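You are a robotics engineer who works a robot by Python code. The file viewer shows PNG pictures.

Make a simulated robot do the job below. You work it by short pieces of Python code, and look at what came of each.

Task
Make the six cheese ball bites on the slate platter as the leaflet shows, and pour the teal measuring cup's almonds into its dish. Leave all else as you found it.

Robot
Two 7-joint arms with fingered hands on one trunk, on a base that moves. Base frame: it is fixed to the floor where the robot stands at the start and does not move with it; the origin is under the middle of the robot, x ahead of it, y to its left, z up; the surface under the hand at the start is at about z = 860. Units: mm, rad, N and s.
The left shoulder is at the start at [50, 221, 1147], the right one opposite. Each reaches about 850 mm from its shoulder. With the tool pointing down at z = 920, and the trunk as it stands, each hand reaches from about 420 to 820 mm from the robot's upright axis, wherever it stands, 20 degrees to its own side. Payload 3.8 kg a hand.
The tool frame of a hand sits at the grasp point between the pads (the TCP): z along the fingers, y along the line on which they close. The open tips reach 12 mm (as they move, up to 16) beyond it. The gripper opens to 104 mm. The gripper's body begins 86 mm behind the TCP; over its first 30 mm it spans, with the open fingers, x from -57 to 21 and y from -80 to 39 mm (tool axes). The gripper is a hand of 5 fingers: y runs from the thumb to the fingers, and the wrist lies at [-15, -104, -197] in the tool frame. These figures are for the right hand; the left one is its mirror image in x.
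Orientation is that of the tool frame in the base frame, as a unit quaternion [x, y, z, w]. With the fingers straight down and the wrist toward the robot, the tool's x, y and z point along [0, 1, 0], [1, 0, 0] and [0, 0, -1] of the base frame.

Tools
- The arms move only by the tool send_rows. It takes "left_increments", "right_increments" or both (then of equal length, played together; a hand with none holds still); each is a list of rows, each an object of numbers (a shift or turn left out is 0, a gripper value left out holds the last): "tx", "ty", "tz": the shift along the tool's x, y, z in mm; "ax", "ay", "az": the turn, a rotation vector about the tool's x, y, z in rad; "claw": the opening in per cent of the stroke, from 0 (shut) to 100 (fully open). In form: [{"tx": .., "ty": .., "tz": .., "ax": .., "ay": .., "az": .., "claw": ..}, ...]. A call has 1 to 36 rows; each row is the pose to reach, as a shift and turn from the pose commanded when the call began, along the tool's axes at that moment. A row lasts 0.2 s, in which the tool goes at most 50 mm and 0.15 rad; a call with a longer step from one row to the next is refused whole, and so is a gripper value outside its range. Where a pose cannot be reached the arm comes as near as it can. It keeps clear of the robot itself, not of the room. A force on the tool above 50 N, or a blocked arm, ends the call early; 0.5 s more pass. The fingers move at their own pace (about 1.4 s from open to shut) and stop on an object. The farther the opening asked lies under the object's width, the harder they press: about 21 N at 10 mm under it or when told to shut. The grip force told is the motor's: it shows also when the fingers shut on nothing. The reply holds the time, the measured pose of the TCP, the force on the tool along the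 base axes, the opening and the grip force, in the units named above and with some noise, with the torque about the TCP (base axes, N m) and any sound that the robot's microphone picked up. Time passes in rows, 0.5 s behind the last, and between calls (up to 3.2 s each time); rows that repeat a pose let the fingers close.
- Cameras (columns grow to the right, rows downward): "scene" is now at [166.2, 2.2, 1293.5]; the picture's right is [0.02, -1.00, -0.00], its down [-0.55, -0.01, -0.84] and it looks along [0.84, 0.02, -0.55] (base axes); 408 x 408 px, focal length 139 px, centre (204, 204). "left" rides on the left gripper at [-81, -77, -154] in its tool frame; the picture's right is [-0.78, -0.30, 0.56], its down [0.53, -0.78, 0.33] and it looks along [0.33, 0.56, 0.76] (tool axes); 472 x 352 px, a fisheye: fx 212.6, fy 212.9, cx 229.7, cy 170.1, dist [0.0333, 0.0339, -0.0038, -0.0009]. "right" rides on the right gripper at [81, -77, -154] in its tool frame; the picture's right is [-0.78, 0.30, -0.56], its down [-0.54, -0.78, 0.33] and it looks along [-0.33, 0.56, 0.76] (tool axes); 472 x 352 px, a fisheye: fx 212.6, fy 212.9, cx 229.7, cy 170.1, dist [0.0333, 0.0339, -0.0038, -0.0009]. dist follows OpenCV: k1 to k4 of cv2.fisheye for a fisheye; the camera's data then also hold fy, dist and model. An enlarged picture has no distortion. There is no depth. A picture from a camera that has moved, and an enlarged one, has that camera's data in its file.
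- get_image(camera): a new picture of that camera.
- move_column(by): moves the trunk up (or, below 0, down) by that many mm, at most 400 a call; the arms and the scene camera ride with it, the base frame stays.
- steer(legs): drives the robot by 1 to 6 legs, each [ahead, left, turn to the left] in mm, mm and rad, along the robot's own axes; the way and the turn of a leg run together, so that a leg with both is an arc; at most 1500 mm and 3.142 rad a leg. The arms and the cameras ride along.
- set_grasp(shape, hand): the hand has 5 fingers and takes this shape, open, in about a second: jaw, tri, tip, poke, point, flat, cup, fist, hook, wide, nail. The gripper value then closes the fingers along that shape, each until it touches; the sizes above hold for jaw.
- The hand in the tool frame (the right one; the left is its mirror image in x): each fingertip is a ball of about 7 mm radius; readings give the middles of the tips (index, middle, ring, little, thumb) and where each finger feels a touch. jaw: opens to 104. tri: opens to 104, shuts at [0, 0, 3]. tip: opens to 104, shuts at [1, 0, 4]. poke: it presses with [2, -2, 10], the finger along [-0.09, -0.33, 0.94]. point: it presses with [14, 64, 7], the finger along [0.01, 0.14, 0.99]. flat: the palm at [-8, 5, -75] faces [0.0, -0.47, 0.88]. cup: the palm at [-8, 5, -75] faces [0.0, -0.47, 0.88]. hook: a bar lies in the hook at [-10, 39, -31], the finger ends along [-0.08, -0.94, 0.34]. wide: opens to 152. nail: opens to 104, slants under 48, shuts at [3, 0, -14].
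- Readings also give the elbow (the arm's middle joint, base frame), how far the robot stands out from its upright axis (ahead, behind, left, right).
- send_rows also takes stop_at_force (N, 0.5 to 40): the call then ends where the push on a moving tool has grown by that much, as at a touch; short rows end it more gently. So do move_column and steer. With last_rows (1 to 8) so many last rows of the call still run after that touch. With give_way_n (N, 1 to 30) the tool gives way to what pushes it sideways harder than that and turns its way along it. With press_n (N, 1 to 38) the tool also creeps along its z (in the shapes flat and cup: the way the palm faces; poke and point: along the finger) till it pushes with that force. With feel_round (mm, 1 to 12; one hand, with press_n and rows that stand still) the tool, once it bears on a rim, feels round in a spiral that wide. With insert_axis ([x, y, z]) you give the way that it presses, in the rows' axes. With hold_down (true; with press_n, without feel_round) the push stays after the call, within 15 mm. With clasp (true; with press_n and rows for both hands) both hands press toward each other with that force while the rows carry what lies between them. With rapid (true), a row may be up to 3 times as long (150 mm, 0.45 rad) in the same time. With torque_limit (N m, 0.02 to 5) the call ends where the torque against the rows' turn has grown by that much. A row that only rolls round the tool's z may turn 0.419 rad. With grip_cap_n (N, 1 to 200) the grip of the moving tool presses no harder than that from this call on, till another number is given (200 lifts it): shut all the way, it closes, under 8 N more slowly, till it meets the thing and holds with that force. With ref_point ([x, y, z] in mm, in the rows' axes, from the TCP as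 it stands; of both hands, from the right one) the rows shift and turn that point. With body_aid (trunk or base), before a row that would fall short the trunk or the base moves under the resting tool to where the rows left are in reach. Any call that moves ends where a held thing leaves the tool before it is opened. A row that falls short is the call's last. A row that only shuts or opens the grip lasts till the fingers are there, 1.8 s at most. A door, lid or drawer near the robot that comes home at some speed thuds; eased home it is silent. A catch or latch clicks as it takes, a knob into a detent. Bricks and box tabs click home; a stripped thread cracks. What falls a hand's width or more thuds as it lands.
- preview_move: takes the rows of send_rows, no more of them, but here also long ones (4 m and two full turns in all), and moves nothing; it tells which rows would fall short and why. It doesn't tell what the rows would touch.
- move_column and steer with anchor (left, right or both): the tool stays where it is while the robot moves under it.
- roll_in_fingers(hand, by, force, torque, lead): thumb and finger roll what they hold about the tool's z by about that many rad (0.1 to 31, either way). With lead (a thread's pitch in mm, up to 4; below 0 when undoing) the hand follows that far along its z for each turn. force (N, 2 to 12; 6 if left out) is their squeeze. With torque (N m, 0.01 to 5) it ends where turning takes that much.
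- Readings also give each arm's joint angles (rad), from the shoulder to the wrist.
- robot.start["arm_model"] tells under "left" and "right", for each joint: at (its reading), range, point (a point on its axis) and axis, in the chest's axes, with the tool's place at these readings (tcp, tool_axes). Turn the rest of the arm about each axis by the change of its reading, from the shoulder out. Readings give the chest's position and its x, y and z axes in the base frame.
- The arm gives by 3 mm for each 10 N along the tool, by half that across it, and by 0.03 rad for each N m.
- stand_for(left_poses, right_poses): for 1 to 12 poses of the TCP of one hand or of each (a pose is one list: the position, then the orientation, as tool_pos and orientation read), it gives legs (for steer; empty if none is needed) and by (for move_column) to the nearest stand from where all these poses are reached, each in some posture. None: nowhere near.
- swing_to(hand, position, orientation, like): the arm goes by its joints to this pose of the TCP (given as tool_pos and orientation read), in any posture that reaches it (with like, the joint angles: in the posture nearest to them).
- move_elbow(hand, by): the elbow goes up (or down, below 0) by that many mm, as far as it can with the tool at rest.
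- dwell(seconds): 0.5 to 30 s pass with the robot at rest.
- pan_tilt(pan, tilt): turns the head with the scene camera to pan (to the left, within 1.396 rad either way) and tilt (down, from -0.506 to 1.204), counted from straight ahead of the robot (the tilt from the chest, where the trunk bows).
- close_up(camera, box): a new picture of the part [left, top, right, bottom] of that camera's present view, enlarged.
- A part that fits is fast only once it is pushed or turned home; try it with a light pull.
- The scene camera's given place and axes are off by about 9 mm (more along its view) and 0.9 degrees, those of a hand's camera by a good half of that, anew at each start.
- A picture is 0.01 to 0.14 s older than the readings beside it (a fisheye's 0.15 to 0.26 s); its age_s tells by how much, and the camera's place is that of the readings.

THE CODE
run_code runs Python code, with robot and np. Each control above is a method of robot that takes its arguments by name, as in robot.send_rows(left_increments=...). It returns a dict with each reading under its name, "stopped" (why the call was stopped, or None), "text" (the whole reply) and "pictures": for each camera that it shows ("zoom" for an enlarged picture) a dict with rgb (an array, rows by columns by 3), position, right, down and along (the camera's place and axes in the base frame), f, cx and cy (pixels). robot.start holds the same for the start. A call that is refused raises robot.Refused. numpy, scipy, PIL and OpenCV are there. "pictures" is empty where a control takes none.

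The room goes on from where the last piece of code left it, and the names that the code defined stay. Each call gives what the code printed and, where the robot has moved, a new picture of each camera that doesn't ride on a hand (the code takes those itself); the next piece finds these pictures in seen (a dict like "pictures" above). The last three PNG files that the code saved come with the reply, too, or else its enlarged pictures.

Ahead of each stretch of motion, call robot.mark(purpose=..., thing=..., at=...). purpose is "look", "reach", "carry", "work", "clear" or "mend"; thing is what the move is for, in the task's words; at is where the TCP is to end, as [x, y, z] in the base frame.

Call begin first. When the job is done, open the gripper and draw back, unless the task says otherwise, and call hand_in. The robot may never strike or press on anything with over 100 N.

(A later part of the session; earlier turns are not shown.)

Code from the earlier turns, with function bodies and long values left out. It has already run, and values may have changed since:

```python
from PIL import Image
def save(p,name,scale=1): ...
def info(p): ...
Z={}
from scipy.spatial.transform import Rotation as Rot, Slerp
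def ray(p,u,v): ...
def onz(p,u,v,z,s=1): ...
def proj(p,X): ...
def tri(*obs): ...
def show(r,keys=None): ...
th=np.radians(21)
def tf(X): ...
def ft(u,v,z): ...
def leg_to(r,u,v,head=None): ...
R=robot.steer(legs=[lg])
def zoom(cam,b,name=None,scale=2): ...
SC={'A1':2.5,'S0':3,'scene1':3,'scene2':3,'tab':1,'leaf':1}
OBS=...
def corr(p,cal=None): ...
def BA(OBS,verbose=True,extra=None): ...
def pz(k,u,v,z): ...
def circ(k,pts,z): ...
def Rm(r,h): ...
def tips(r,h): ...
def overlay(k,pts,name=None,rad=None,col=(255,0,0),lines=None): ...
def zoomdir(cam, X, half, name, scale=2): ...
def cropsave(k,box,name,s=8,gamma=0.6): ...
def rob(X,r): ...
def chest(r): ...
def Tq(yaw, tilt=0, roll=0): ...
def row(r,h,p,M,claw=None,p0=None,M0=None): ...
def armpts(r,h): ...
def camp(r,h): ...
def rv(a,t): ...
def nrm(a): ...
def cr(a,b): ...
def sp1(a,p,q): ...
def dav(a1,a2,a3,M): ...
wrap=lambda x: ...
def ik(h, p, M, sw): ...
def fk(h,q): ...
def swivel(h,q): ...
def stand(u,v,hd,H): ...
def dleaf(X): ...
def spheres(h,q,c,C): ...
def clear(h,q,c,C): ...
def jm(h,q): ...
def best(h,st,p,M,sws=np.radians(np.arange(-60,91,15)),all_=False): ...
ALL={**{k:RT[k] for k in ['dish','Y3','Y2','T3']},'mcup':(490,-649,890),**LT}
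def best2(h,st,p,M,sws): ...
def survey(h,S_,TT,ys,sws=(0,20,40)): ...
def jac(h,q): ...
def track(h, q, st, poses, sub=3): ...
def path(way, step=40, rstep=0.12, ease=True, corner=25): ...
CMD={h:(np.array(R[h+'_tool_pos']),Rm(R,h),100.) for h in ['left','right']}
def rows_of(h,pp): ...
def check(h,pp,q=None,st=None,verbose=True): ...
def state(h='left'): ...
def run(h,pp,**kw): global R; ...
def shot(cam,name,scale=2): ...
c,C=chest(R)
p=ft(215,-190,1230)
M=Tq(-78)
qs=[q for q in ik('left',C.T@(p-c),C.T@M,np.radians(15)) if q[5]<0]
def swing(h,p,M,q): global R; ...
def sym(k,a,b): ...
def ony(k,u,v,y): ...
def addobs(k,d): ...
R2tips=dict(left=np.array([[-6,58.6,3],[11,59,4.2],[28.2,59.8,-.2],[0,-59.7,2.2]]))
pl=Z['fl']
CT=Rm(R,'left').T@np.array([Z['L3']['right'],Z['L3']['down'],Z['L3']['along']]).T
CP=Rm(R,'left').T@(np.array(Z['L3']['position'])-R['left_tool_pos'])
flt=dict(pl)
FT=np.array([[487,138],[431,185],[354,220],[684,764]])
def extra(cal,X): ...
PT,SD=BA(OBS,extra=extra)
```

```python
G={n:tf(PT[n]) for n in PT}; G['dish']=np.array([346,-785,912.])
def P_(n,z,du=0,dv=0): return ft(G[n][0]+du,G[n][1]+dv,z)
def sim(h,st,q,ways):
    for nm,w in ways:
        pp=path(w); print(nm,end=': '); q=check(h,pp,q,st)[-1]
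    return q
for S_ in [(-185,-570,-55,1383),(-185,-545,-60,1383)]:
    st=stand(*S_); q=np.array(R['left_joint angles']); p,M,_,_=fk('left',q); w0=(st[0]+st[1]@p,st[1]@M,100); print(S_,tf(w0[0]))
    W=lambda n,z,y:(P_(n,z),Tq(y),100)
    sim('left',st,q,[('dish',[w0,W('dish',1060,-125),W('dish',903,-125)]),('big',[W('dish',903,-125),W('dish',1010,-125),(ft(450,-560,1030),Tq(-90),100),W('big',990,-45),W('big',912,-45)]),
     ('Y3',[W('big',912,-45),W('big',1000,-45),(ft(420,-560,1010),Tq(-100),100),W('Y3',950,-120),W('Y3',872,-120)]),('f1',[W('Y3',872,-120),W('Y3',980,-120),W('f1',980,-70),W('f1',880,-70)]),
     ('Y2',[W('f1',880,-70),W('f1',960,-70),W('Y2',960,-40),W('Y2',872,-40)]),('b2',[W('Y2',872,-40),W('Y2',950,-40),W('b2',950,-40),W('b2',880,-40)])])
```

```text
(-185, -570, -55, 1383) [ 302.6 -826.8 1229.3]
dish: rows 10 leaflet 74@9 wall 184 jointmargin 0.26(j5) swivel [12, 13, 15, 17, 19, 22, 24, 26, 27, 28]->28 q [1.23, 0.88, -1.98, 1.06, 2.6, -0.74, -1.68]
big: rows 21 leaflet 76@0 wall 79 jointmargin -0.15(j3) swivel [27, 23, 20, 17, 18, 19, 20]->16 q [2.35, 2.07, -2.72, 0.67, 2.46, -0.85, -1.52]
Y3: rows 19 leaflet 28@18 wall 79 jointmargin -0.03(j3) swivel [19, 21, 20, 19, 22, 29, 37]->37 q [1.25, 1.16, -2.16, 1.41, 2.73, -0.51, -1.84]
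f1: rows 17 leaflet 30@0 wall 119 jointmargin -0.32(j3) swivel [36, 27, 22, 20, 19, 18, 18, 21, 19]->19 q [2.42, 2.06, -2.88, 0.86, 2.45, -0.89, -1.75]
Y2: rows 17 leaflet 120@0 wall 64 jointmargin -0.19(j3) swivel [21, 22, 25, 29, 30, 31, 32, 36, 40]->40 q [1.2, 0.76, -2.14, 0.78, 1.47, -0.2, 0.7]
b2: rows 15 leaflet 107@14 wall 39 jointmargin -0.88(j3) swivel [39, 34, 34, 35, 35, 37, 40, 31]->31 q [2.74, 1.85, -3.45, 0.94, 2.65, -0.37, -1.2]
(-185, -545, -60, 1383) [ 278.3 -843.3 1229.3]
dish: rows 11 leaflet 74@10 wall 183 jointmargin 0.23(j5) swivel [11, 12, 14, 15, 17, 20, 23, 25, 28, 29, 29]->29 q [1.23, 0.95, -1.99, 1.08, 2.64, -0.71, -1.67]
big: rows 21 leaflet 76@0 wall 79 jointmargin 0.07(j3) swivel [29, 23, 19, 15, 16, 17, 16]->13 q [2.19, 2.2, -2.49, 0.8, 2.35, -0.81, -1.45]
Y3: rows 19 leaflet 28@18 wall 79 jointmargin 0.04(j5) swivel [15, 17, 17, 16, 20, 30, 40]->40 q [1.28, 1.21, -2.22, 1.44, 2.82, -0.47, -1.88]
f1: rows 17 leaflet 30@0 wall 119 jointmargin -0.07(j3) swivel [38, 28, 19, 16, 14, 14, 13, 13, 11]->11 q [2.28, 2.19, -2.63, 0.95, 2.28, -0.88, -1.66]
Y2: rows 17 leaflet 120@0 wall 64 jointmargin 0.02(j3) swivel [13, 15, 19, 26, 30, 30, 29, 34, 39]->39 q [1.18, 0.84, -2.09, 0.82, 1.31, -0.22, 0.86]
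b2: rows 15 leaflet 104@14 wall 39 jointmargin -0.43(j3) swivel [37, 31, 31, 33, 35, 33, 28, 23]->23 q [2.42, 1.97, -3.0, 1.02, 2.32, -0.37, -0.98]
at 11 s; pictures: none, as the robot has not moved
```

```python
print('plate low',sym('L3z',(697,830),(552,660)),'plate top',sym('L3z',(692,715),(507,565)))
for y in (-95,): print([ony('L3z',u,v,y) for u,v in [(462,760),(520,710),(575,650),(552,660),(520,565),(765,212)]])
zoom('left',[392,30,472,130],'L3y')
def score(h,q,st):
    a,b=clear(h,q,*st); j=jm(h,q)
    return min(a,b+15,j.min()*200,(q[3]-.4)*200,(1.42-q[1])*200,(abs(q[5])-.15)*200)
def best3(h,st,t,ys,sws,br=None):
    c,C=st; o=[]
    for y in ys:
        M=C.T@Tq(y); p=C.T@(ft(*t)-c)
        for sw in sws:
            for q in ik(h,p,M,np.radians(sw)):
                if q[1]<1.42 and (br is None or np.sign(q[5])==br): o.append((score(h,q,st),y,sw,q))
    return max(o,key=lambda x:x[0]) if o else None
def survey(h,S_,names,ys,sws=(-30,-15,0,15,30),br=-1):
    st=stand(*S_); s=''
    for n in names:
        b=best3(h,st,ALL[n],ys,sws,br); s+=f' {n}:{b[0]:.0f}({b[1]},{b[2]})' if b else f' {n}:--'
    print(h[0],S_,s)
import time; t0=time.time()
for hd,u in [(-30,-170),(-42,-178)]:
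  for H in (1382,1310):
    for v in (-620,-520,-400,-300): survey('left',(u,v,hd,H),ALL,range(-135,16,15))
print(time.time()-t0)
```

```text
plate low (array([ -9.1, 137. , 669.2]), [np.float64(11.4), np.float64(11.4)]) plate top (array([ 91.7, 112.3, 915.6]), [np.float64(1.1), np.float64(1.1)])
[array([ 85.4, -95. , 574.3]), array([ 31. , -95. , 653.8]), array([ -1.4, -95. , 740.3]), array([ 19.8, -95. , 741. ]), array([ 91.6, -95. , 926.4]), array([  19.5,  -95. , 1098.6])]
l (-170, -620, -30, 1382)  dish:60(-120,15) Y3:26(-120,0) Y2:-- T3:20(-45,0) mcup:84(0,30) Y1:-- T1:120(-15,-30) T2:106(-60,-30) A1:84(-45,-30) P1:113(-60,-30) A2:90(-60,-30) P2:70(-30,-30) A3:80(-60,-30) P3:74(-60,-30) s1:55(-105,-30) s3:38(-120,0) s6:26(-120,0) f1:68(-45,0) b1:62(15,15) b2:71(15,30) f3:71(15,30) b3:71(15,30) big:81(0,-15)
l (-170, -520, -30, 1382)  dish:9(-90,-15) Y3:26(-120,0) Y2:-- T3:20(-45,-30) mcup:69(-15,30) Y1:93(15,-30) T1:138(-45,-30) T2:127(-75,-30) A1:82(-45,-30) P1:109(-75,-30) A2:88(-90,-30) P2:62(-60,-30) A3:75(-75,-30) P3:66(-90,-30) s1:55(-105,-30) s3:38(-120,-30) s6:26(-120,-15) f1:98(-45,-30) b1:71(0,0) b2:71(0,15) f3:83(-75,15) b3:71(0,30) big:110(0,-30)
l (-170, -400, -30, 1382)  dish:-- Y3:-24(-90,-30) Y2:-- T3:17(-75,-30) mcup:-- Y1:121(15,-30) T1:147(-60,-30) T2:127(-75,-30) A1:76(-45,-30) P1:114(-120,-15) A2:96(-135,-15) P2:60(-90,-30) A3:68(-120,-30) P3:60(-135,-30) s1:55(-105,-30) s3:38(-120,-30) s6:26(-120,-30) f1:112(-60,-30) b1:71(0,15) b2:70(0,-15) f3:82(-15,30) b3:0(-15,-30) big:110(0,-30)
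l (-170, -300, -30, 1382)  dish:-- Y3:-- Y2:-- T3:-- mcup:-- Y1:121(15,-30) T1:144(-60,-30) T2:127(-75,-30) A1:84(-45,-15) P1:136(-105,-30) A2:115(-120,-30) P2:61(-90,0) A3:83(-135,-30) P3:74(-135,-15) s1:55(-105,-30) s3:38(-120,-30) s6:26(-120,-30) f1:112(-60,-30) b1:55(-15,-30) b2:-- f3:58(-30,-15) b3:-- big:110(0,-15)
l (-170, -620, -30, 1310)  dish:66(-135,15) Y3:26(-120,15) Y2:70(-15,30) T3:20(-45,15) mcup:73(15,15) Y1:83(15,-30) T1:121(-45,-30) T2:121(-60,-30) A1:76(-60,-30) P1:87(-60,-30) A2:72(-75,-30) P2:61(-75,-30) A3:62(-60,-30) P3:59(-60,-30) s1:55(-105,-30) s3:36(-120,-15) s6:21(-120,0) f1:71(-30,-15) b1:52(-45,15) b2:50(15,30) f3:59(-90,15) b3:71(15,30) big:87(-15,-30)
l (-170, -520, -30, 1310)  dish:34(-120,15) Y3:26(-120,0) Y2:-- T3:20(-45,15) mcup:80(15,30) Y1:104(15,-30) T1:125(-60,-30) T2:123(-75,-30) A1:72(-60,-30) P1:86(-75,-30) A2:71(-90,-30) P2:56(-90,-30) A3:59(-75,-30) P3:51(-90,-30) s1:55(-105,-30) s3:38(-120,-30) s6:26(-120,-15) f1:103(-45,-30) b1:71(0,-15) b2:71(0,30) f3:89(-90,15) b3:71(0,30) big:97(15,-30)
l (-170, -400, -30, 1310)  dish:-4(-45,30) Y3:26(-120,15) Y2:-- T3:20(-45,-30) mcup:12(-30,0) Y1:108(15,-30) T1:130(-75,-30) T2:122(-75,-30) A1:72(-75,-30) P1:92(-90,-30) A2:72(-105,-30) P2:53(-105,-30) A3:49(-105,-30) P3:42(-135,-30) s1:55(-105,-30) s3:38(-120,-30) s6:26(-120,-30) f1:118(-90,-30) b1:71(0,30) b2:71(0,30) f3:104(-75,-15) b3:71(0,30) big:101(15,-30)
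l (-170, -300, -30, 1310)  dish:-- Y3:-42(-75,-30) Y2:-- T3:-- mcup:-- Y1:108(15,-30) T1:132(-60,-30) T2:116(-60,-30) A1:72(-75,-15) P1:116(-105,-30) A2:91(-135,-15) P2:48(-120,-15) A3:53(-135,-30) P3:31(-135,-30) s1:55(-105,-30) s3:38(-120,-30) s6:26(-120,-30) f1:131(-75,-30) b1:71(0,30) b2:71(0,15) f3:104(-60,-15) b3:12(-15,-30) big:110(0,-30)
l (-178, -620, -42, 1382)  dish:74(-135,0) Y3:26(-120,0) Y2:60(-15,15) T3:20(-45,0) mcup:92(0,30) Y1:-- T1:99(-15,-30) T2:106(-60,-30) A1:80(-45,-30) P1:89(-60,-30) A2:79(-75,-30) P2:64(-60,-30) A3:73(-45,-30) P3:62(-75,-30) s1:55(-105,-15) s3:38(-120,0) s6:26(-120,0) f1:74(-45,0) b1:51(-15,0) b2:47(-30,15) f3:60(-90,15) b3:55(-45,15) big:84(-15,-15)
l (-178, -520, -42, 1382)  dish:32(-105,-15) Y3:26(-120,0) Y2:-- T3:20(-45,0) mcup:91(-15,15) Y1:95(15,-30) T1:116(-60,-30) T2:127(-75,-30) A1:76(-60,-30) P1:87(-75,-30) A2:76(-75,-30) P2:61(-90,-30) A3:70(-75,-30) P3:44(-105,-30) s1:55(-105,-30) s3:38(-120,-30) s6:26(-120,-15) f1:103(-45,-15) b1:71(0,-15) b2:69(0,0) f3:75(-90,15) b3:71(0,30) big:110(0,-30)
l (-178, -400, -42, 1382)  dish:-4(-45,30) Y3:12(-120,-15) Y2:-- T3:20(-45,-30) mcup:-- Y1:121(15,-30) T1:126(-90,-30) T2:127(-75,-30) A1:72(-75,-30) P1:94(-105,-30) A2:73(-105,-30) P2:55(-105,-30) A3:64(-105,-30) P3:48(-120,-30) s1:55(-105,-30) s3:38(-120,-30) s6:26(-120,-30) f1:120(-75,-30) b1:71(0,0) b2:71(0,30) f3:93(-75,-15) b3:71(0,15) big:110(0,-30)
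l (-178, -300, -42, 1382)  dish:-- Y3:-42(-75,-30) Y2:-- T3:-- mcup:-- Y1:121(15,-30) T1:141(-90,-30) T2:127(-75,-30) A1:72(-75,-30) P1:106(-135,-15) A2:89(-135,-30) P2:54(-105,-30) A3:55(-135,-30) P3:44(-135,-30) s1:55(-105,-30) s3:38(-120,-30) s6:26(-120,-30) f1:124(-75,-30) b1:71(0,30) b2:67(0,-30) f3:91(-60,-30) b3:-- big:110(0,-30)
l (-178, -620, -42, 1310)  dish:74(-135,15) Y3:26(-120,0) Y2:85(15,30) T3:20(-45,15) mcup:75(15,15) Y1:84(15,-15) T1:88(-45,-30) T2:103(-75,-30) A1:70(-75,-30) P1:70(-75,-30) A2:61(-15,-30) P2:60(-60,-30) A3:60(-30,-30) P3:48(-60,-30) s1:55(-105,-30) s3:31(-135,0) s6:26(-120,0) f1:68(-45,-15) b1:49(0,0) b2:40(-30,0) f3:47(-120,15) b3:43(-75,15) big:87(-15,-15)
l (-178, -520, -42, 1310)  dish:63(-135,15) Y3:26(-120,0) Y2:52(-30,30) T3:20(-45,15) mcup:90(-15,15) Y1:121(0,-30) T1:99(-75,-30) T2:100(-90,-30) A1:70(-90,-30) P1:68(-75,-30) A2:60(-75,-30) P2:54(-90,-30) A3:59(-75,-30) P3:34(-90,-30) s1:55(-105,-30) s3:38(-120,-30) s6:26(-120,-15) f1:110(-60,-30) b1:71(0,-15) b2:65(-15,-15) f3:68(-120,15) b3:62(15,30) big:110(0,-30)
l (-178, -400, -42, 1310)  dish:9(-90,-15) Y3:26(-120,0) Y2:-- T3:20(-45,0) mcup:84(-15,30) Y1:121(0,-30) T1:107(-90,-30) T2:118(-90,-30) A1:69(-105,-30) P1:75(-105,-30) A2:56(-105,-30) P2:45(-135,-30) A3:49(-105,-30) P3:33(-120,-30) s1:55(-105,-30) s3:38(-120,-30) s6:26(-120,-30) f1:107(-60,-30) b1:71(0,-30) b2:71(0,-15) f3:97(-105,0) b3:71(0,30) big:110(0,-30)
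l (-178, -300, -42, 1310)  dish:-- Y3:-1(-105,0) Y2:-- T3:12(-75,-15) mcup:-- Y1:121(0,-30) T1:116(-90,-30) T2:127(-75,-30) A1:72(-90,-30) P1:88(-120,-30) A2:70(-135,-30) P2:45(-135,-30) A3:38(-135,-30) P3:21(-135,-30) s1:55(-105,-30) s3:38(-120,-30) s6:26(-120,-30) f1:112(-105,-30) b1:71(0,30) b2:71(0,30) f3:117(-75,-30) b3:71(0,15) big:101(-15,-30)
21.95898747444153
at 11 s; pictures: L3y.png
```

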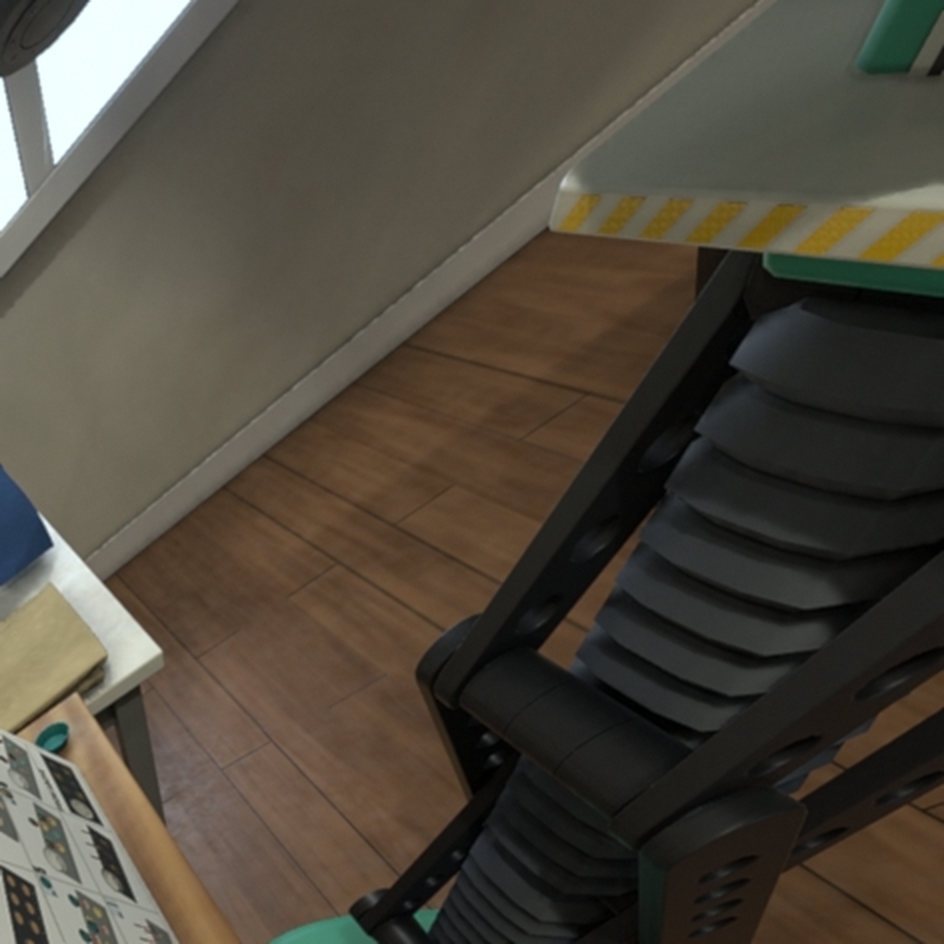

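```python
def drive(u,v,hd,**kw):
    global R
    lg=leg_to(R,u,v,th+np.radians(hd)); R=robot.steer(legs=[lg],**kw)
    for h in ['left','right']: CMD[h]=(np.array(R[h+'_tool_pos']),Rm(R,h),CMD[h][2])
    x,y,hh=R['robot x, y, heading']; print('leg',np.round(lg,2),'-> stand',tf([x,y,0])[:2],round(np.degrees(hh-th),1),R['stopped']); state()
def grasp(shape,h='left'):
    global R
    R=robot.set_grasp(shape=shape,hand=h); CMD[h]=(*CMD[h][:2],100.); print(R[h+'_shape'],R[h+'_width'],R[h+'_fingertips'])
robot.mark(purpose='reach',thing='dish',at=P_('dish',903).tolist())
drive(-178,-598,-45)
R=robot.pan_tilt(pan=0.8,tilt=0.85)
grasp('wide')
shot('left','L4'); print(R['text'])
```

```text
leg [ 153.3 -112.6   -0.8] -> stand [-207.1 -520.6] -24.6 stopped in leg 1: the robot was blocked (the scanner: something stands in the base's way); the commanded pose is now the measured one
t=17.2 stop=stopped in leg 1: the robot was blocked (the scanner: something stands in the base's way); the commanded pose is now the measured one tcp [ 344.5 -497.2 1229.1] err [0. 0. 0.] rot [0. 0. 0.] yaw -102.9 F [0.1, -0.7, 0.1] w 103.9 g 0.1 sw 11 clr [177.7 219.2] q [1.97, 1.05, -1.99, 1.5, 2.33, -1.17, -1.09] H 1385.4
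wide 151.0 [[-5.5, 82.5, -14.5], [10.6, 82.0, -11.4], [27.9, 78.8, -12.6], [45.1, 72.5, -32.2], [-2.6, -82.0, -13.8]]
time_s: 19.7
left_tool_pos: [860.8, -208.8, 1229.1]
left_orientation: [0.997, 0.071, 0.0, 0.001]
left_wrist_force: [0.7, -0.7, 0.3]
left_torque: [0.0, -0.02, 0.01]
left_width: 151.0
left_grip_force: 0.1
left_shape: wide
left_fingertips: [[-5.5, 82.5, -14.5], [10.6, 82.0, -11.4], [27.9, 78.8, -12.6], [45.1, 72.5, -32.2], [-2.6, -82.0, -13.8]]
left_joint angles: [1.97, 1.049, -1.991, 1.503, 2.334, -1.169, -1.089]
left_elbow: [552.2, 17.5, 1440.7]
right_tool_pos: [867.1, -728.4, 1273.9]
right_orientation: [0.729, 0.685, -0.001, -0.002]
right_wrist_force: [0.3, 0.5, 0.7]
right_torque: [-0.01, 0.03, -0.03]
right_width: 103.9
right_grip_force: 0.0
right_shape: jaw
right_fingertips: [[5.7, 57.7, 2.7], [-10.1, 59.9, 4.5], [-28.3, 58.9, -0.3], [-42.8, 56.8, -19.3], [0.5, -59.0, 2.1]]
right_joint angles: [1.225, 1.012, -0.89, 1.81, -2.072, 1.477, -2.496]
right_elbow: [505.0, -895.4, 1342.0]
trunk travel left (down, up): [-455.0, 1.0]
robot x, y, heading: [354.2, -428.3, -0.063]
stands out: [608.0, 385.0, 531.0, 534.0]
chest position: [326.4, -426.0, 1385.4]
chest axes: [[0.9979, -0.0648, -0.0003], [0.0648, 0.9979, 0.0], [0.0003, 0.0, 1.0]]
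head pan, tilt: [0.799, 0.848]
stops so far: 1
at 20 s; pictures: scene, L4.png
```

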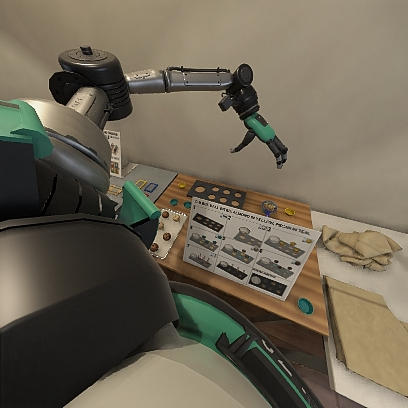

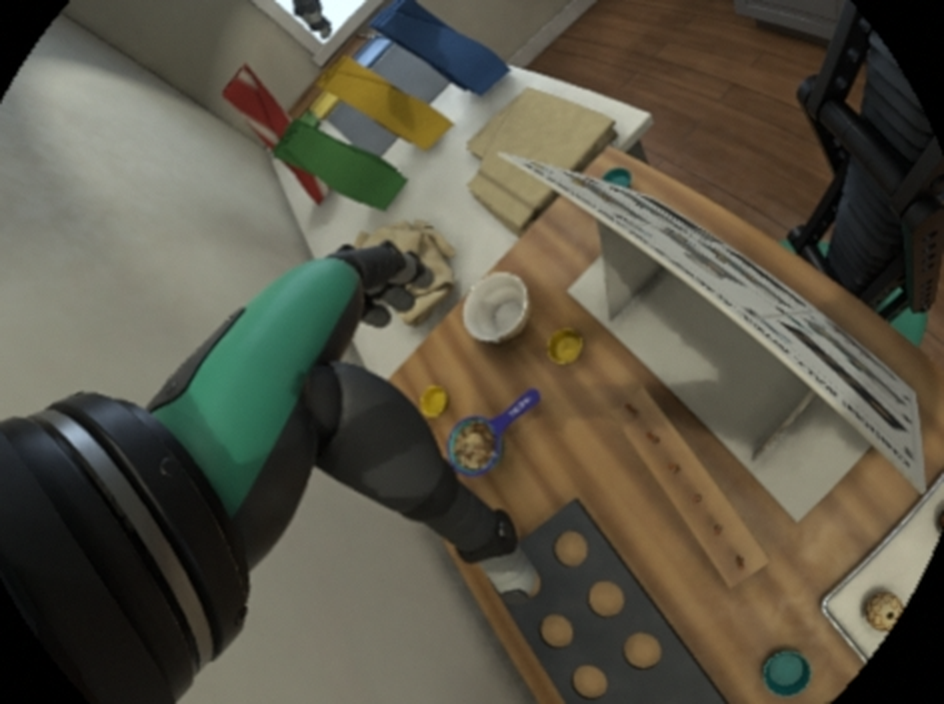

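```python
shot('right','R4'); zoom('right',[0,190,160,350],'R4z'); zoom('scene',[230,270,350,390],'S4z',2.5)
for n in ['R4z','S4z']:
    a=Z[n]['rgb']/255.; Image.fromarray((a**.6*255).astype(np.uint8)).resize((944,944),Image.LANCZOS).save(n+'.png')
```

```text
at 20 s; pictures: R4.png, R4z.png, S4z.png
```

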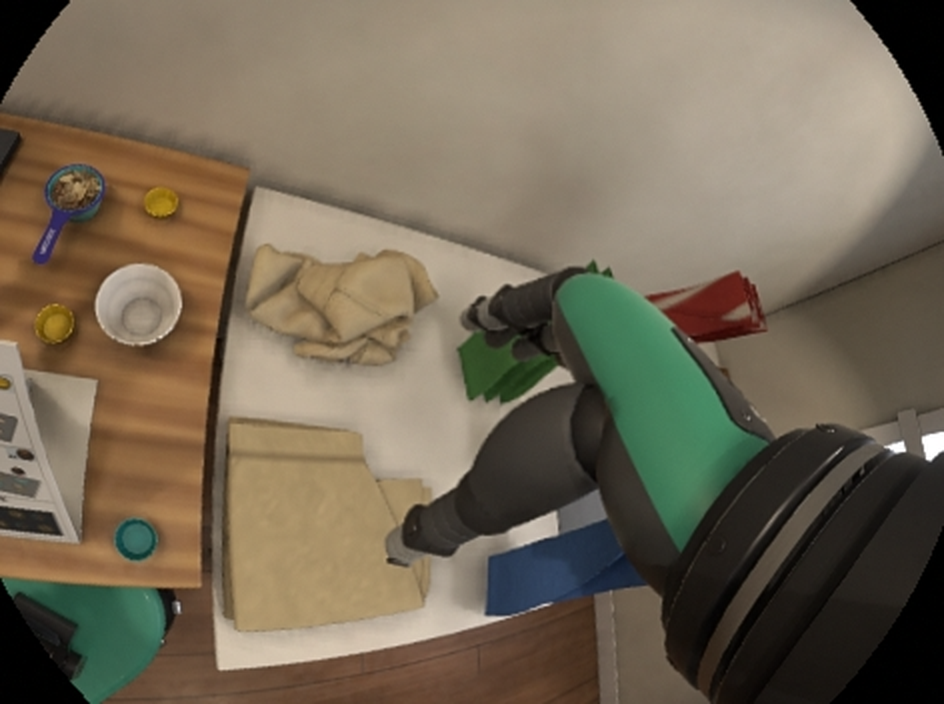

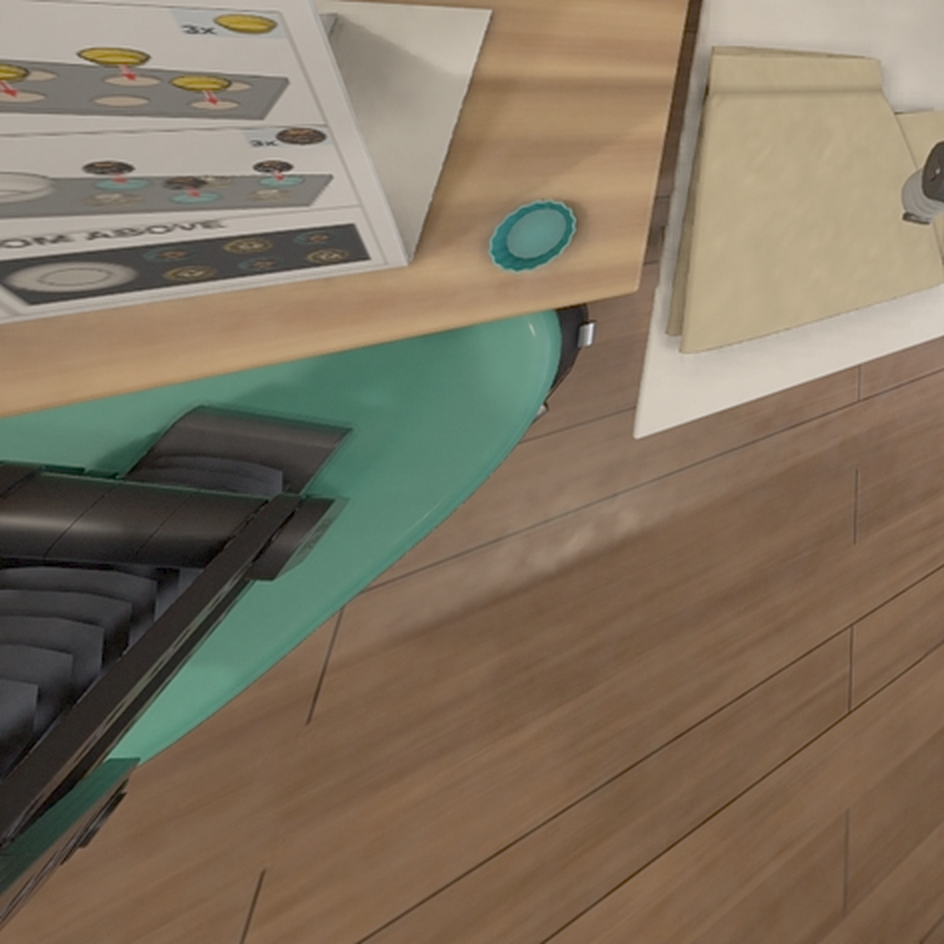

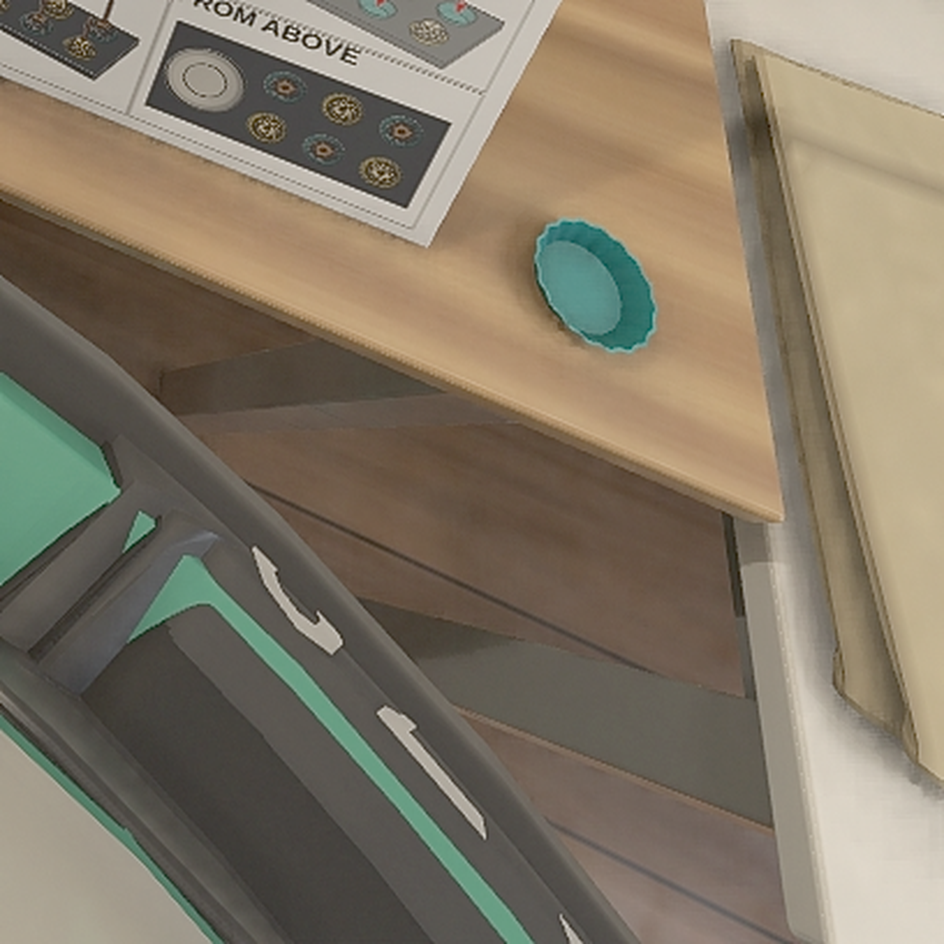

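```python
SC['S4z']=2*472/408*1.0; SC['S4z']=944/408
def bearing(obs):
    A_=[];b_=[]
    for k,u,v in obs:
        o,d=ray(corr(Z[k]),u/SC.get(k,2),v/SC.get(k,2)); n=nrm([-d[1],d[0]]); A_.append(n);b_.append(n@o[:2])
    x=np.linalg.lstsq(np.array(A_),np.array(b_),rcond=None)[0]; return tf([*x,0])[:2],np.array(A_)@x-b_
print('nb leg front-left edge',bearing([('S4z',770,826),('S4z',470,715),('scene1',1012,893),('scene1',905,1060),('legs',1000,640)]))
print('nb leg back-left edge',bearing([('S4z',750,697),('S4z',400,615),('scene1',990,868),('scene1',894,1050),('legs',1085,595),('legs',890,668)]))
print('own leg',bearing([('S4z',440,393),('S4z',190,413),('scene1',835,1012),('legs',818,620)]),pz('S4z',162,375,0))
print('nb corner',tf(tri((corr(Z['R4']),218,668,2),(corr(Z['scene2']),921,811,3))[0]),'own corner',tf(tri((corr(Z['R4']),200,586,2),(corr(Z['S4z']),782,518,SC['S4z']))[0]))
for z in (150,200,250):
    print(z,[rob(onz(corr(Z['R0']),u/8,230+v/8,z),robot.start)[:2].round().tolist() for u,v in [(200,315),(400,425),(520,510),(600,545),(715,695),(640,865),(575,970)]])
print([rob(onz(corr(Z['R4z']),u,v,200,2),R)[:2].round().tolist() for u,v in [(597,335),(547,410),(450,515),(340,615),(150,755)]])
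print('leg corner in robot axes',rob(ft(-75,-905,0),R))
```

```text
nb leg front-left edge (array([ -79.5, -856.6]), array([-1.7,  0.7, -1. ,  5. , -3. ]))
nb leg back-left edge (array([ -30.3, -949.6]), array([ -2.9,   2.9, -17.2,   5.6,   3.1,   8.4]))
own leg (array([  70.3, -866. ]), array([  7.1,   6.8, -11.1,  -2.8])) [  82.6 -833.6    0. ]
nb corner [-102.2 -909.3  800.8] own corner [  19.9 -890.4  856.8]
150 [[216.0, 41.0], [219.0, -80.0], [209.0, -156.0], [211.0, -202.0], [162.0, -291.0], [56.0, -290.0], [-15.0, -280.0]]
200 [[227.0, 30.0], [230.0, -85.0], [221.0, -157.0], [223.0, -201.0], [176.0, -286.0], [75.0, -286.0], [7.0, -276.0]]
250 [[239.0, 19.0], [242.0, -90.0], [233.0, -159.0], [235.0, -201.0], [190.0, -281.0], [94.0, -281.0], [30.0, -271.0]]
[[171.0, -293.0], [69.0, -289.0], [-54.0, -251.0], [-151.0, -204.0], [-256.0, -120.0]]
leg corner in robot axes [ 280.2 -294.4    0. ]
at 20 s; pictures: none, as the robot has not moved
```

```python
print('blue foot',pz('R4',487,615,800),pz('R4',488,557,800),'green foot',pz('R4',467,398,800),pz('R4',458,350,800))
X,e=tri((corr(Z['R4']),487,615,2),(corr(Z['L4']),509,66,2));print(tf(X),e)
X,e=tri((corr(Z['scene1']),1132,645,3),(corr(Z['L4']),372,28,2));print('blue top',tf(X),e)
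X,e=tri((corr(Z['scene1']),1050,601,3),(corr(Z['L4']),338,58,2));print('yellow top',tf(X),e)
for S_ in [(-178,-540,-45,1320),(-178,-555,-45,1340),(-178,-545,-48,1330)]:
    survey('left',S_,ALL,range(-135,16,15))
    for sw in (-15,0,15): print('   sw',sw,end=' '); survey('left',S_,ALL,range(-135,16,15),sws=(sw,))
```

```text
blue foot [  -86.2 -1359.5   800. ] [   20.7 -1368.1   800. ] green foot [  317.2 -1338.9   800. ] [  410.7 -1323.2   800. ]
[  -70.9 -1316.7   855.4] [4.1, 4.1]
blue top [  100.1 -1360.4  1115.5] [23.1, 23.1]
yellow top [  210.2 -1245.6  1170.4] [5.9, 5.9]
l (-178, -540, -45, 1320)  dish:74(-135,15) Y3:26(-120,0) Y2:81(-15,30) T3:20(-45,15) mcup:96(15,15) Y1:120(0,-30) T1:96(-75,-30) T2:95(-75,-30) A1:70(-90,-30) P1:68(-75,-30) A2:62(-75,-30) P2:59(-90,-30) A3:53(-75,-30) P3:33(-90,-30) s1:55(-105,-30) s3:38(-120,-30) s6:26(-120,-15) f1:97(-45,-15) b1:71(0,-15) b2:58(-30,-15) f3:52(-75,-15) b3:49(-75,0) big:109(0,-30)
   sw -15 l (-178, -540, -45, 1320)  dish:26(-135,-15) Y3:2(-135,-15) Y2:22(-60,-15) T3:-12(15,-15) mcup:35(-105,-15) Y1:95(-15,-15) T1:81(-90,-15) T2:90(-105,-15) A1:48(-135,-15) P1:47(-120,-15) A2:32(-135,-15) P2:22(-135,-15) A3:25(-45,-15) P3:22(-75,-15) s1:52(-105,-15) s3:38(-120,-15) s6:26(-120,-15) f1:97(-45,-15) b1:71(0,-15) b2:58(-30,-15) f3:52(-75,-15) b3:46(-45,-15) big:86(-30,-15)
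   sw 0 l (-178, -540, -45, 1320)  dish:58(-120,0) Y3:26(-120,0) Y2:41(-45,0) T3:10(-15,0) mcup:56(15,0) Y1:75(-15,0) T1:76(-105,0) T2:76(-120,0) A1:12(-135,0) P1:16(-135,0) A2:-- P2:-- A3:-- P3:-- s1:34(-135,0) s3:37(-120,0) s6:21(-120,0) f1:66(-60,0) b1:51(-15,0) b2:50(-75,0) f3:47(-105,0) b3:49(-75,0) big:62(-45,0)
   sw 15 l (-178, -540, -45, 1320)  dish:74(-135,15) Y3:26(-120,15) Y2:64(-30,15) T3:20(-45,15) mcup:96(15,15) Y1:49(-15,15) T1:53(-120,15) T2:47(-120,15) A1:-- P1:-- A2:-- P2:-- A3:-- P3:-- s1:-- s3:-- s6:-27(15,15) f1:36(-60,15) b1:22(-60,15) b2:36(-75,15) f3:52(-120,15) b3:44(-75,15) big:26(-60,15)
l (-178, -555, -45, 1340)  dish:74(-135,15) Y3:26(-120,0) Y2:74(-15,30) T3:20(-45,15) mcup:96(15,15) Y1:110(15,-30) T1:96(-75,-30) T2:103(-75,-30) A1:72(-90,-30) P1:74(-75,-30) A2:67(-75,-30) P2:61(-90,-30) A3:58(-60,-30) P3:38(-90,-30) s1:55(-105,-30) s3:38(-120,-15) s6:26(-120,0) f1:97(-60,-15) b1:65(-15,-15) b2:55(-45,-15) f3:59(-120,15) b3:58(-75,15) big:104(-15,-30)
   sw -15 l (-178, -555, -45, 1340)  dish:35(-135,-15) Y3:9(-135,-15) Y2:26(-45,-15) T3:-2(15,-15) mcup:33(-90,-15) Y1:93(0,-15) T1:80(-75,-15) T2:93(-105,-15) A1:52(-120,-15) P1:51(-105,-15) A2:38(-120,-15) P2:29(-135,-15) A3:30(-120,-15) P3:28(-75,-15) s1:55(-105,-15) s3:38(-120,-15) s6:22(-120,-15) f1:97(-60,-15) b1:65(-15,-15) b2:55(-45,-15) f3:41(-75,-15) b3:36(-45,-15) big:97(-30,-15)
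   sw 0 l (-178, -555, -45, 1340)  dish:62(-135,0) Y3:26(-120,0) Y2:47(-45,0) T3:15(-15,0) mcup:62(15,0) Y1:71(0,0) T1:61(-90,0) T2:79(-105,0) A1:24(-135,0) P1:30(-135,0) A2:6(-135,0) P2:-- A3:-- P3:-- s1:38(-135,0) s3:38(-120,0) s6:26(-120,0) f1:76(-45,0) b1:57(-15,0) b2:51(-60,0) f3:56(-105,0) b3:54(-60,0) big:64(-30,0)
   sw 15 l (-178, -555, -45, 1340)  dish:74(-135,15) Y3:26(-120,15) Y2:69(-30,15) T3:20(-45,15) mcup:96(15,15) Y1:55(-15,15) T1:61(-90,15) T2:53(-120,15) A1:-- P1:-- A2:-- P2:-- A3:-- P3:-- s1:-- s3:14(-135,15) s6:-27(15,15) f1:42(-45,15) b1:38(-60,15) b2:32(-60,15) f3:59(-120,15) b3:58(-75,15) big:39(-45,15)
l (-178, -545, -48, 1330)  dish:74(-135,15) Y3:26(-120,0) Y2:90(-15,30) T3:20(-45,15) mcup:95(15,15) Y1:114(0,-30) T1:93(-75,-30) T2:93(-90,-30) A1:70(-90,-30) P1:68(-75,-30) A2:64(-60,-30) P2:56(-90,-30) A3:52(-75,-30) P3:28(-90,-30) s1:55(-105,-30) s3:38(-120,-15) s6:26(-120,0) f1:102(-60,-15) b1:68(0,-15) b2:57(-30,-15) f3:54(-45,0) b3:51(-75,0) big:104(-15,-30)
   sw -15 l (-178, -545, -48, 1330)  dish:33(-135,-15) Y3:7(-135,-15) Y2:28(-60,-15) T3:-13(15,-15) mcup:40(-105,-15) Y1:85(0,-15) T1:79(-90,-15) T2:84(-105,-15) A1:47(-135,-15) P1:47(-120,-15) A2:32(-120,-15) P2:24(-135,-15) A3:29(-45,-15) P3:25(-90,-15) s1:45(-105,-15) s3:38(-120,-15) s6:24(-120,-15) f1:102(-60,-15) b1:68(0,-15) b2:57(-30,-15) f3:47(-90,-15) b3:42(-45,-15) big:93(-45,-15)
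   sw 0 l (-178, -545, -48, 1330)  dish:63(-135,0) Y3:26(-120,0) Y2:49(-45,0) T3:13(-15,0) mcup:63(15,0) Y1:74(-15,0) T1:56(-105,0) T2:73(-135,0) A1:11(-135,0) P1:17(-135,0) A2:-- P2:-- A3:-- P3:-- s1:25(-135,0) s3:31(-135,0) s6:26(-120,0) f1:69(-60,0) b1:63(-15,0) b2:51(-30,0) f3:54(-45,0) b3:51(-75,0) big:58(-45,0)
   sw 15 l (-178, -545, -48, 1330)  dish:74(-135,15) Y3:26(-120,15) Y2:75(-30,15) T3:20(-45,15) mcup:95(15,15) Y1:50(-15,15) T1:56(-105,15) T2:54(-135,15) A1:-- P1:-- A2:-- P2:-- A3:-- P3:-- s1:-- s3:-- s6:-27(15,15) f1:39(-75,15) b1:32(-15,15) b2:34(-75,15) f3:46(-135,15) b3:37(-75,15) big:38(-60,15)
at 20 s; pictures: none, as the robot has not moved
```

```python
def column(by,**kw):
    global R
    R=robot.move_column(by=by,**kw)
    for h in ['left','right']: CMD[h]=(np.array(R[h+'_tool_pos']),Rm(R,h),CMD[h][2])
    state(); print(R['chest position'],R['chest axes'],rob(R['chest position'],R))
robot.mark(purpose='reach',thing='dish',at=P_('dish',903).tolist())
column(-50)
zoom('left',[392,30,472,130],'L5y'); zoom('left',[215,130,305,220],'L5a')
```

```text
t=20.9 stop=None tcp [ 344.7 -496.6 1180. ] err [0. 0. 0.] rot [0. 0. 0.] yaw -102.9 F [-0.5, -0.3, -0.2] w 151.4 g 0.1 sw -22 clr [141.  215.4] q [1.19, 1.0, -0.91, 1.52, 1.86, -1.48, -0.9] H 1335.1
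[328.9, -426.2, 1335.1] [[0.9979, -0.0646, -0.0087], [0.0646, 0.9979, -0.0001], [0.0086, -0.0005, 1.0]] [ -25.5    0.5 1335.1]
at 21 s; pictures: scene, L5y.png, L5a.png
```

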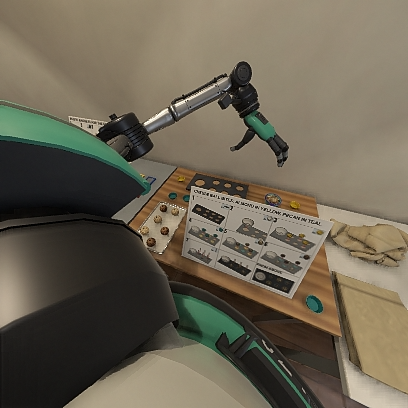

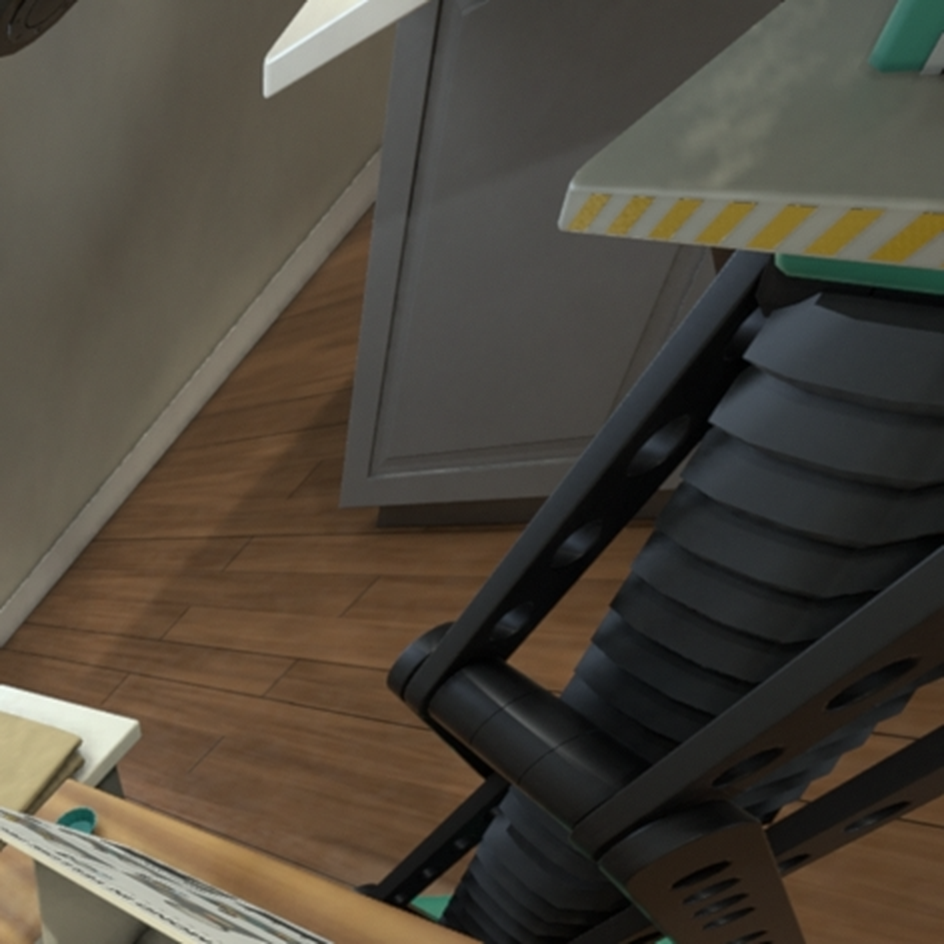

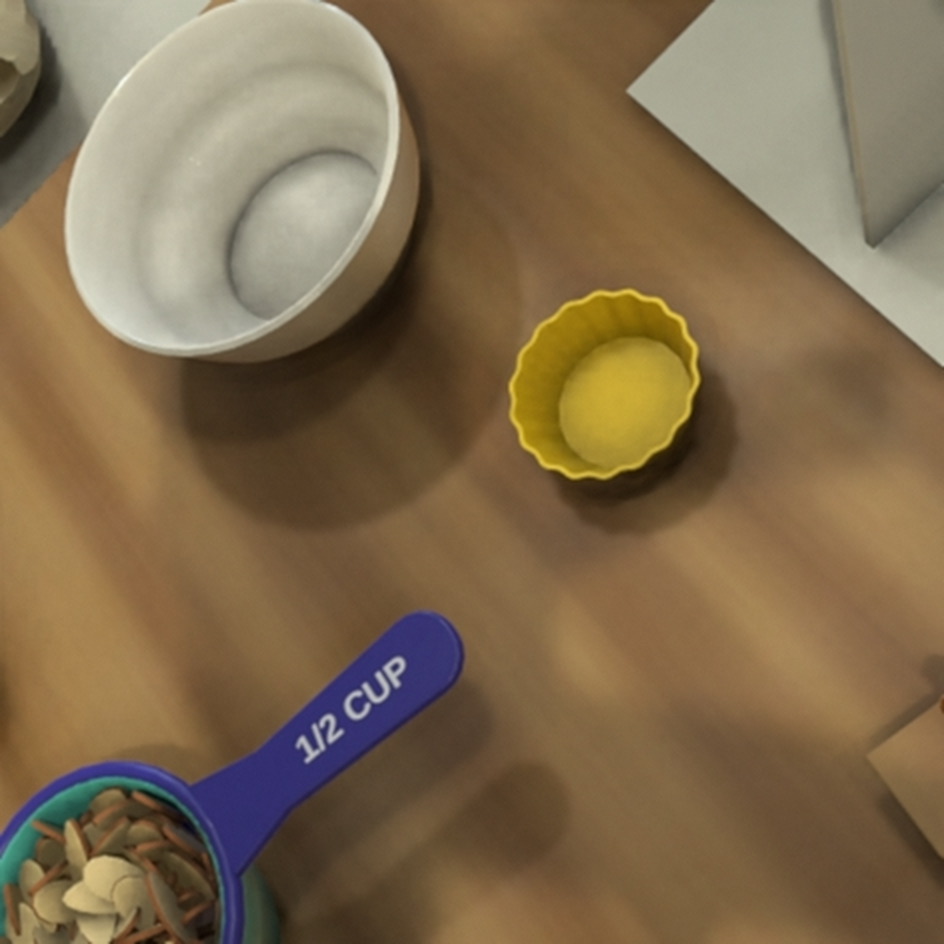

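```python
print('now',sym('L5y',(598,862),(388,684)),sym('L5y',(573,835),(407,706)))
Rsave=R
print([ony('L5y',u,v,-112) for u,v in [(388,680),(420,715),(490,778)]])
for h in ['left','right']:
    q=np.array(R[h+'_joint angles']); print(h,np.round(q,2).tolist(),np.degrees(swivel(h,q)),rob(R[h+'_elbow'],R))
print(tf(onz(corr(Z['R4z']),0,415,858,2)),tf(onz(corr(Z['R4z']),637,290,858,2)))
print(circ('L5a',[(66,220),(100,320),(190,356),(290,310),(365,230),(400,120),(370,35),(170,28),(100,110)],912))
print(circ('L5a',[(510,390),(530,335),(620,289),(690,328),(699,385),(650,458),(580,479),(522,443)],874),circ('L5a',[(559,405),(640,338),(692,385),(610,468)],861))
```

```text
now (array([110. , 112.8, 872.5]), [np.float64(0.5), np.float64(0.5)]) (array([107.2,  86. , 867.4]), [np.float64(1.8), np.float64(1.8)])
[array([ 110.9, -112. ,  878. ]), array([  76.9, -112. ,  816. ]), array([ -11.9, -112. ,  667. ])]
left [1.19, 1.0, -0.91, 1.52, 1.86, -1.48, -0.9] -21.52212028439305 [ 185.6  455.5 1284.5]
right [1.27, 1.03, -0.93, 1.82, -2.05, 1.46, -2.48] -19.86382925961097 [ 178.5 -461.3 1299.7]
[  13.8 -610.4  858. ] [  18.3 -891.9  858. ]
(array([ 340.5, -785.6]), np.float64(105.9), array([-0.5,  0.2,  1.3, -1.1, -0.4,  0.6, -0.3,  0.9, -0.7]))
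(array([ 308.3, -678.3]), np.float64(50.5), array([-0.2,  0.2, -0.2,  0. ,  0.1, -0.2,  0.2, -0.1])) (array([ 308.3, -677.4]), np.float64(35.5), array([ 0.2, -0.2,  0.2, -0.2]))
at 21 s; pictures: none, as the robot has not moved
```

```python
x,y,h=R['robot x, y, heading']; dh=th+np.radians(-46)-h
d=ft(-181,-548,0)[:2]-[x,y]; a=h+dh; lg2=[float(d@[np.cos(a),np.sin(a)]),float(d@[-np.sin(a),np.cos(a)]),0.]
R=robot.steer(legs=[[0,0,float(dh)],lg2])
for hh in ['left','right']: CMD[hh]=(np.array(R[hh+'_tool_pos']),Rm(R,hh),CMD[hh][2])
x,y,hh=R['robot x, y, heading']; print(tf([x,y,0])[:2],round(np.degrees(hh-th),1),R['stopped']); state()
shot('left','L6'); shot('right','R6')
p=Z['L6']; pts=[PT[n] for n in PT if n[0] not in 'lt']
overlay('L6',pts)
```

```text
[-188.4 -534.9] -44.9 stopped in leg 2: the robot was blocked (trunk on something outside, left, 0.82 m up); the commanded pose is now the measured one
t=25.0 stop=stopped in leg 2: the robot was blocked (trunk on something outside, left, 0.82 m up); the commanded pose is now the measured one tcp [ 334.7 -706.5 1178.2] err [0. 0. 0.] rot [0. 0. 0.] yaw -123.0 F [1.2, -1.0, -0.8] w 151.4 g 0.1 sw -21 clr [118.5 190.9] q [1.19, 1.0, -0.92, 1.51, 1.86, -1.48, -0.9] H 1334.4
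at 25 s; pictures: scene, R6.png, L6.png
```

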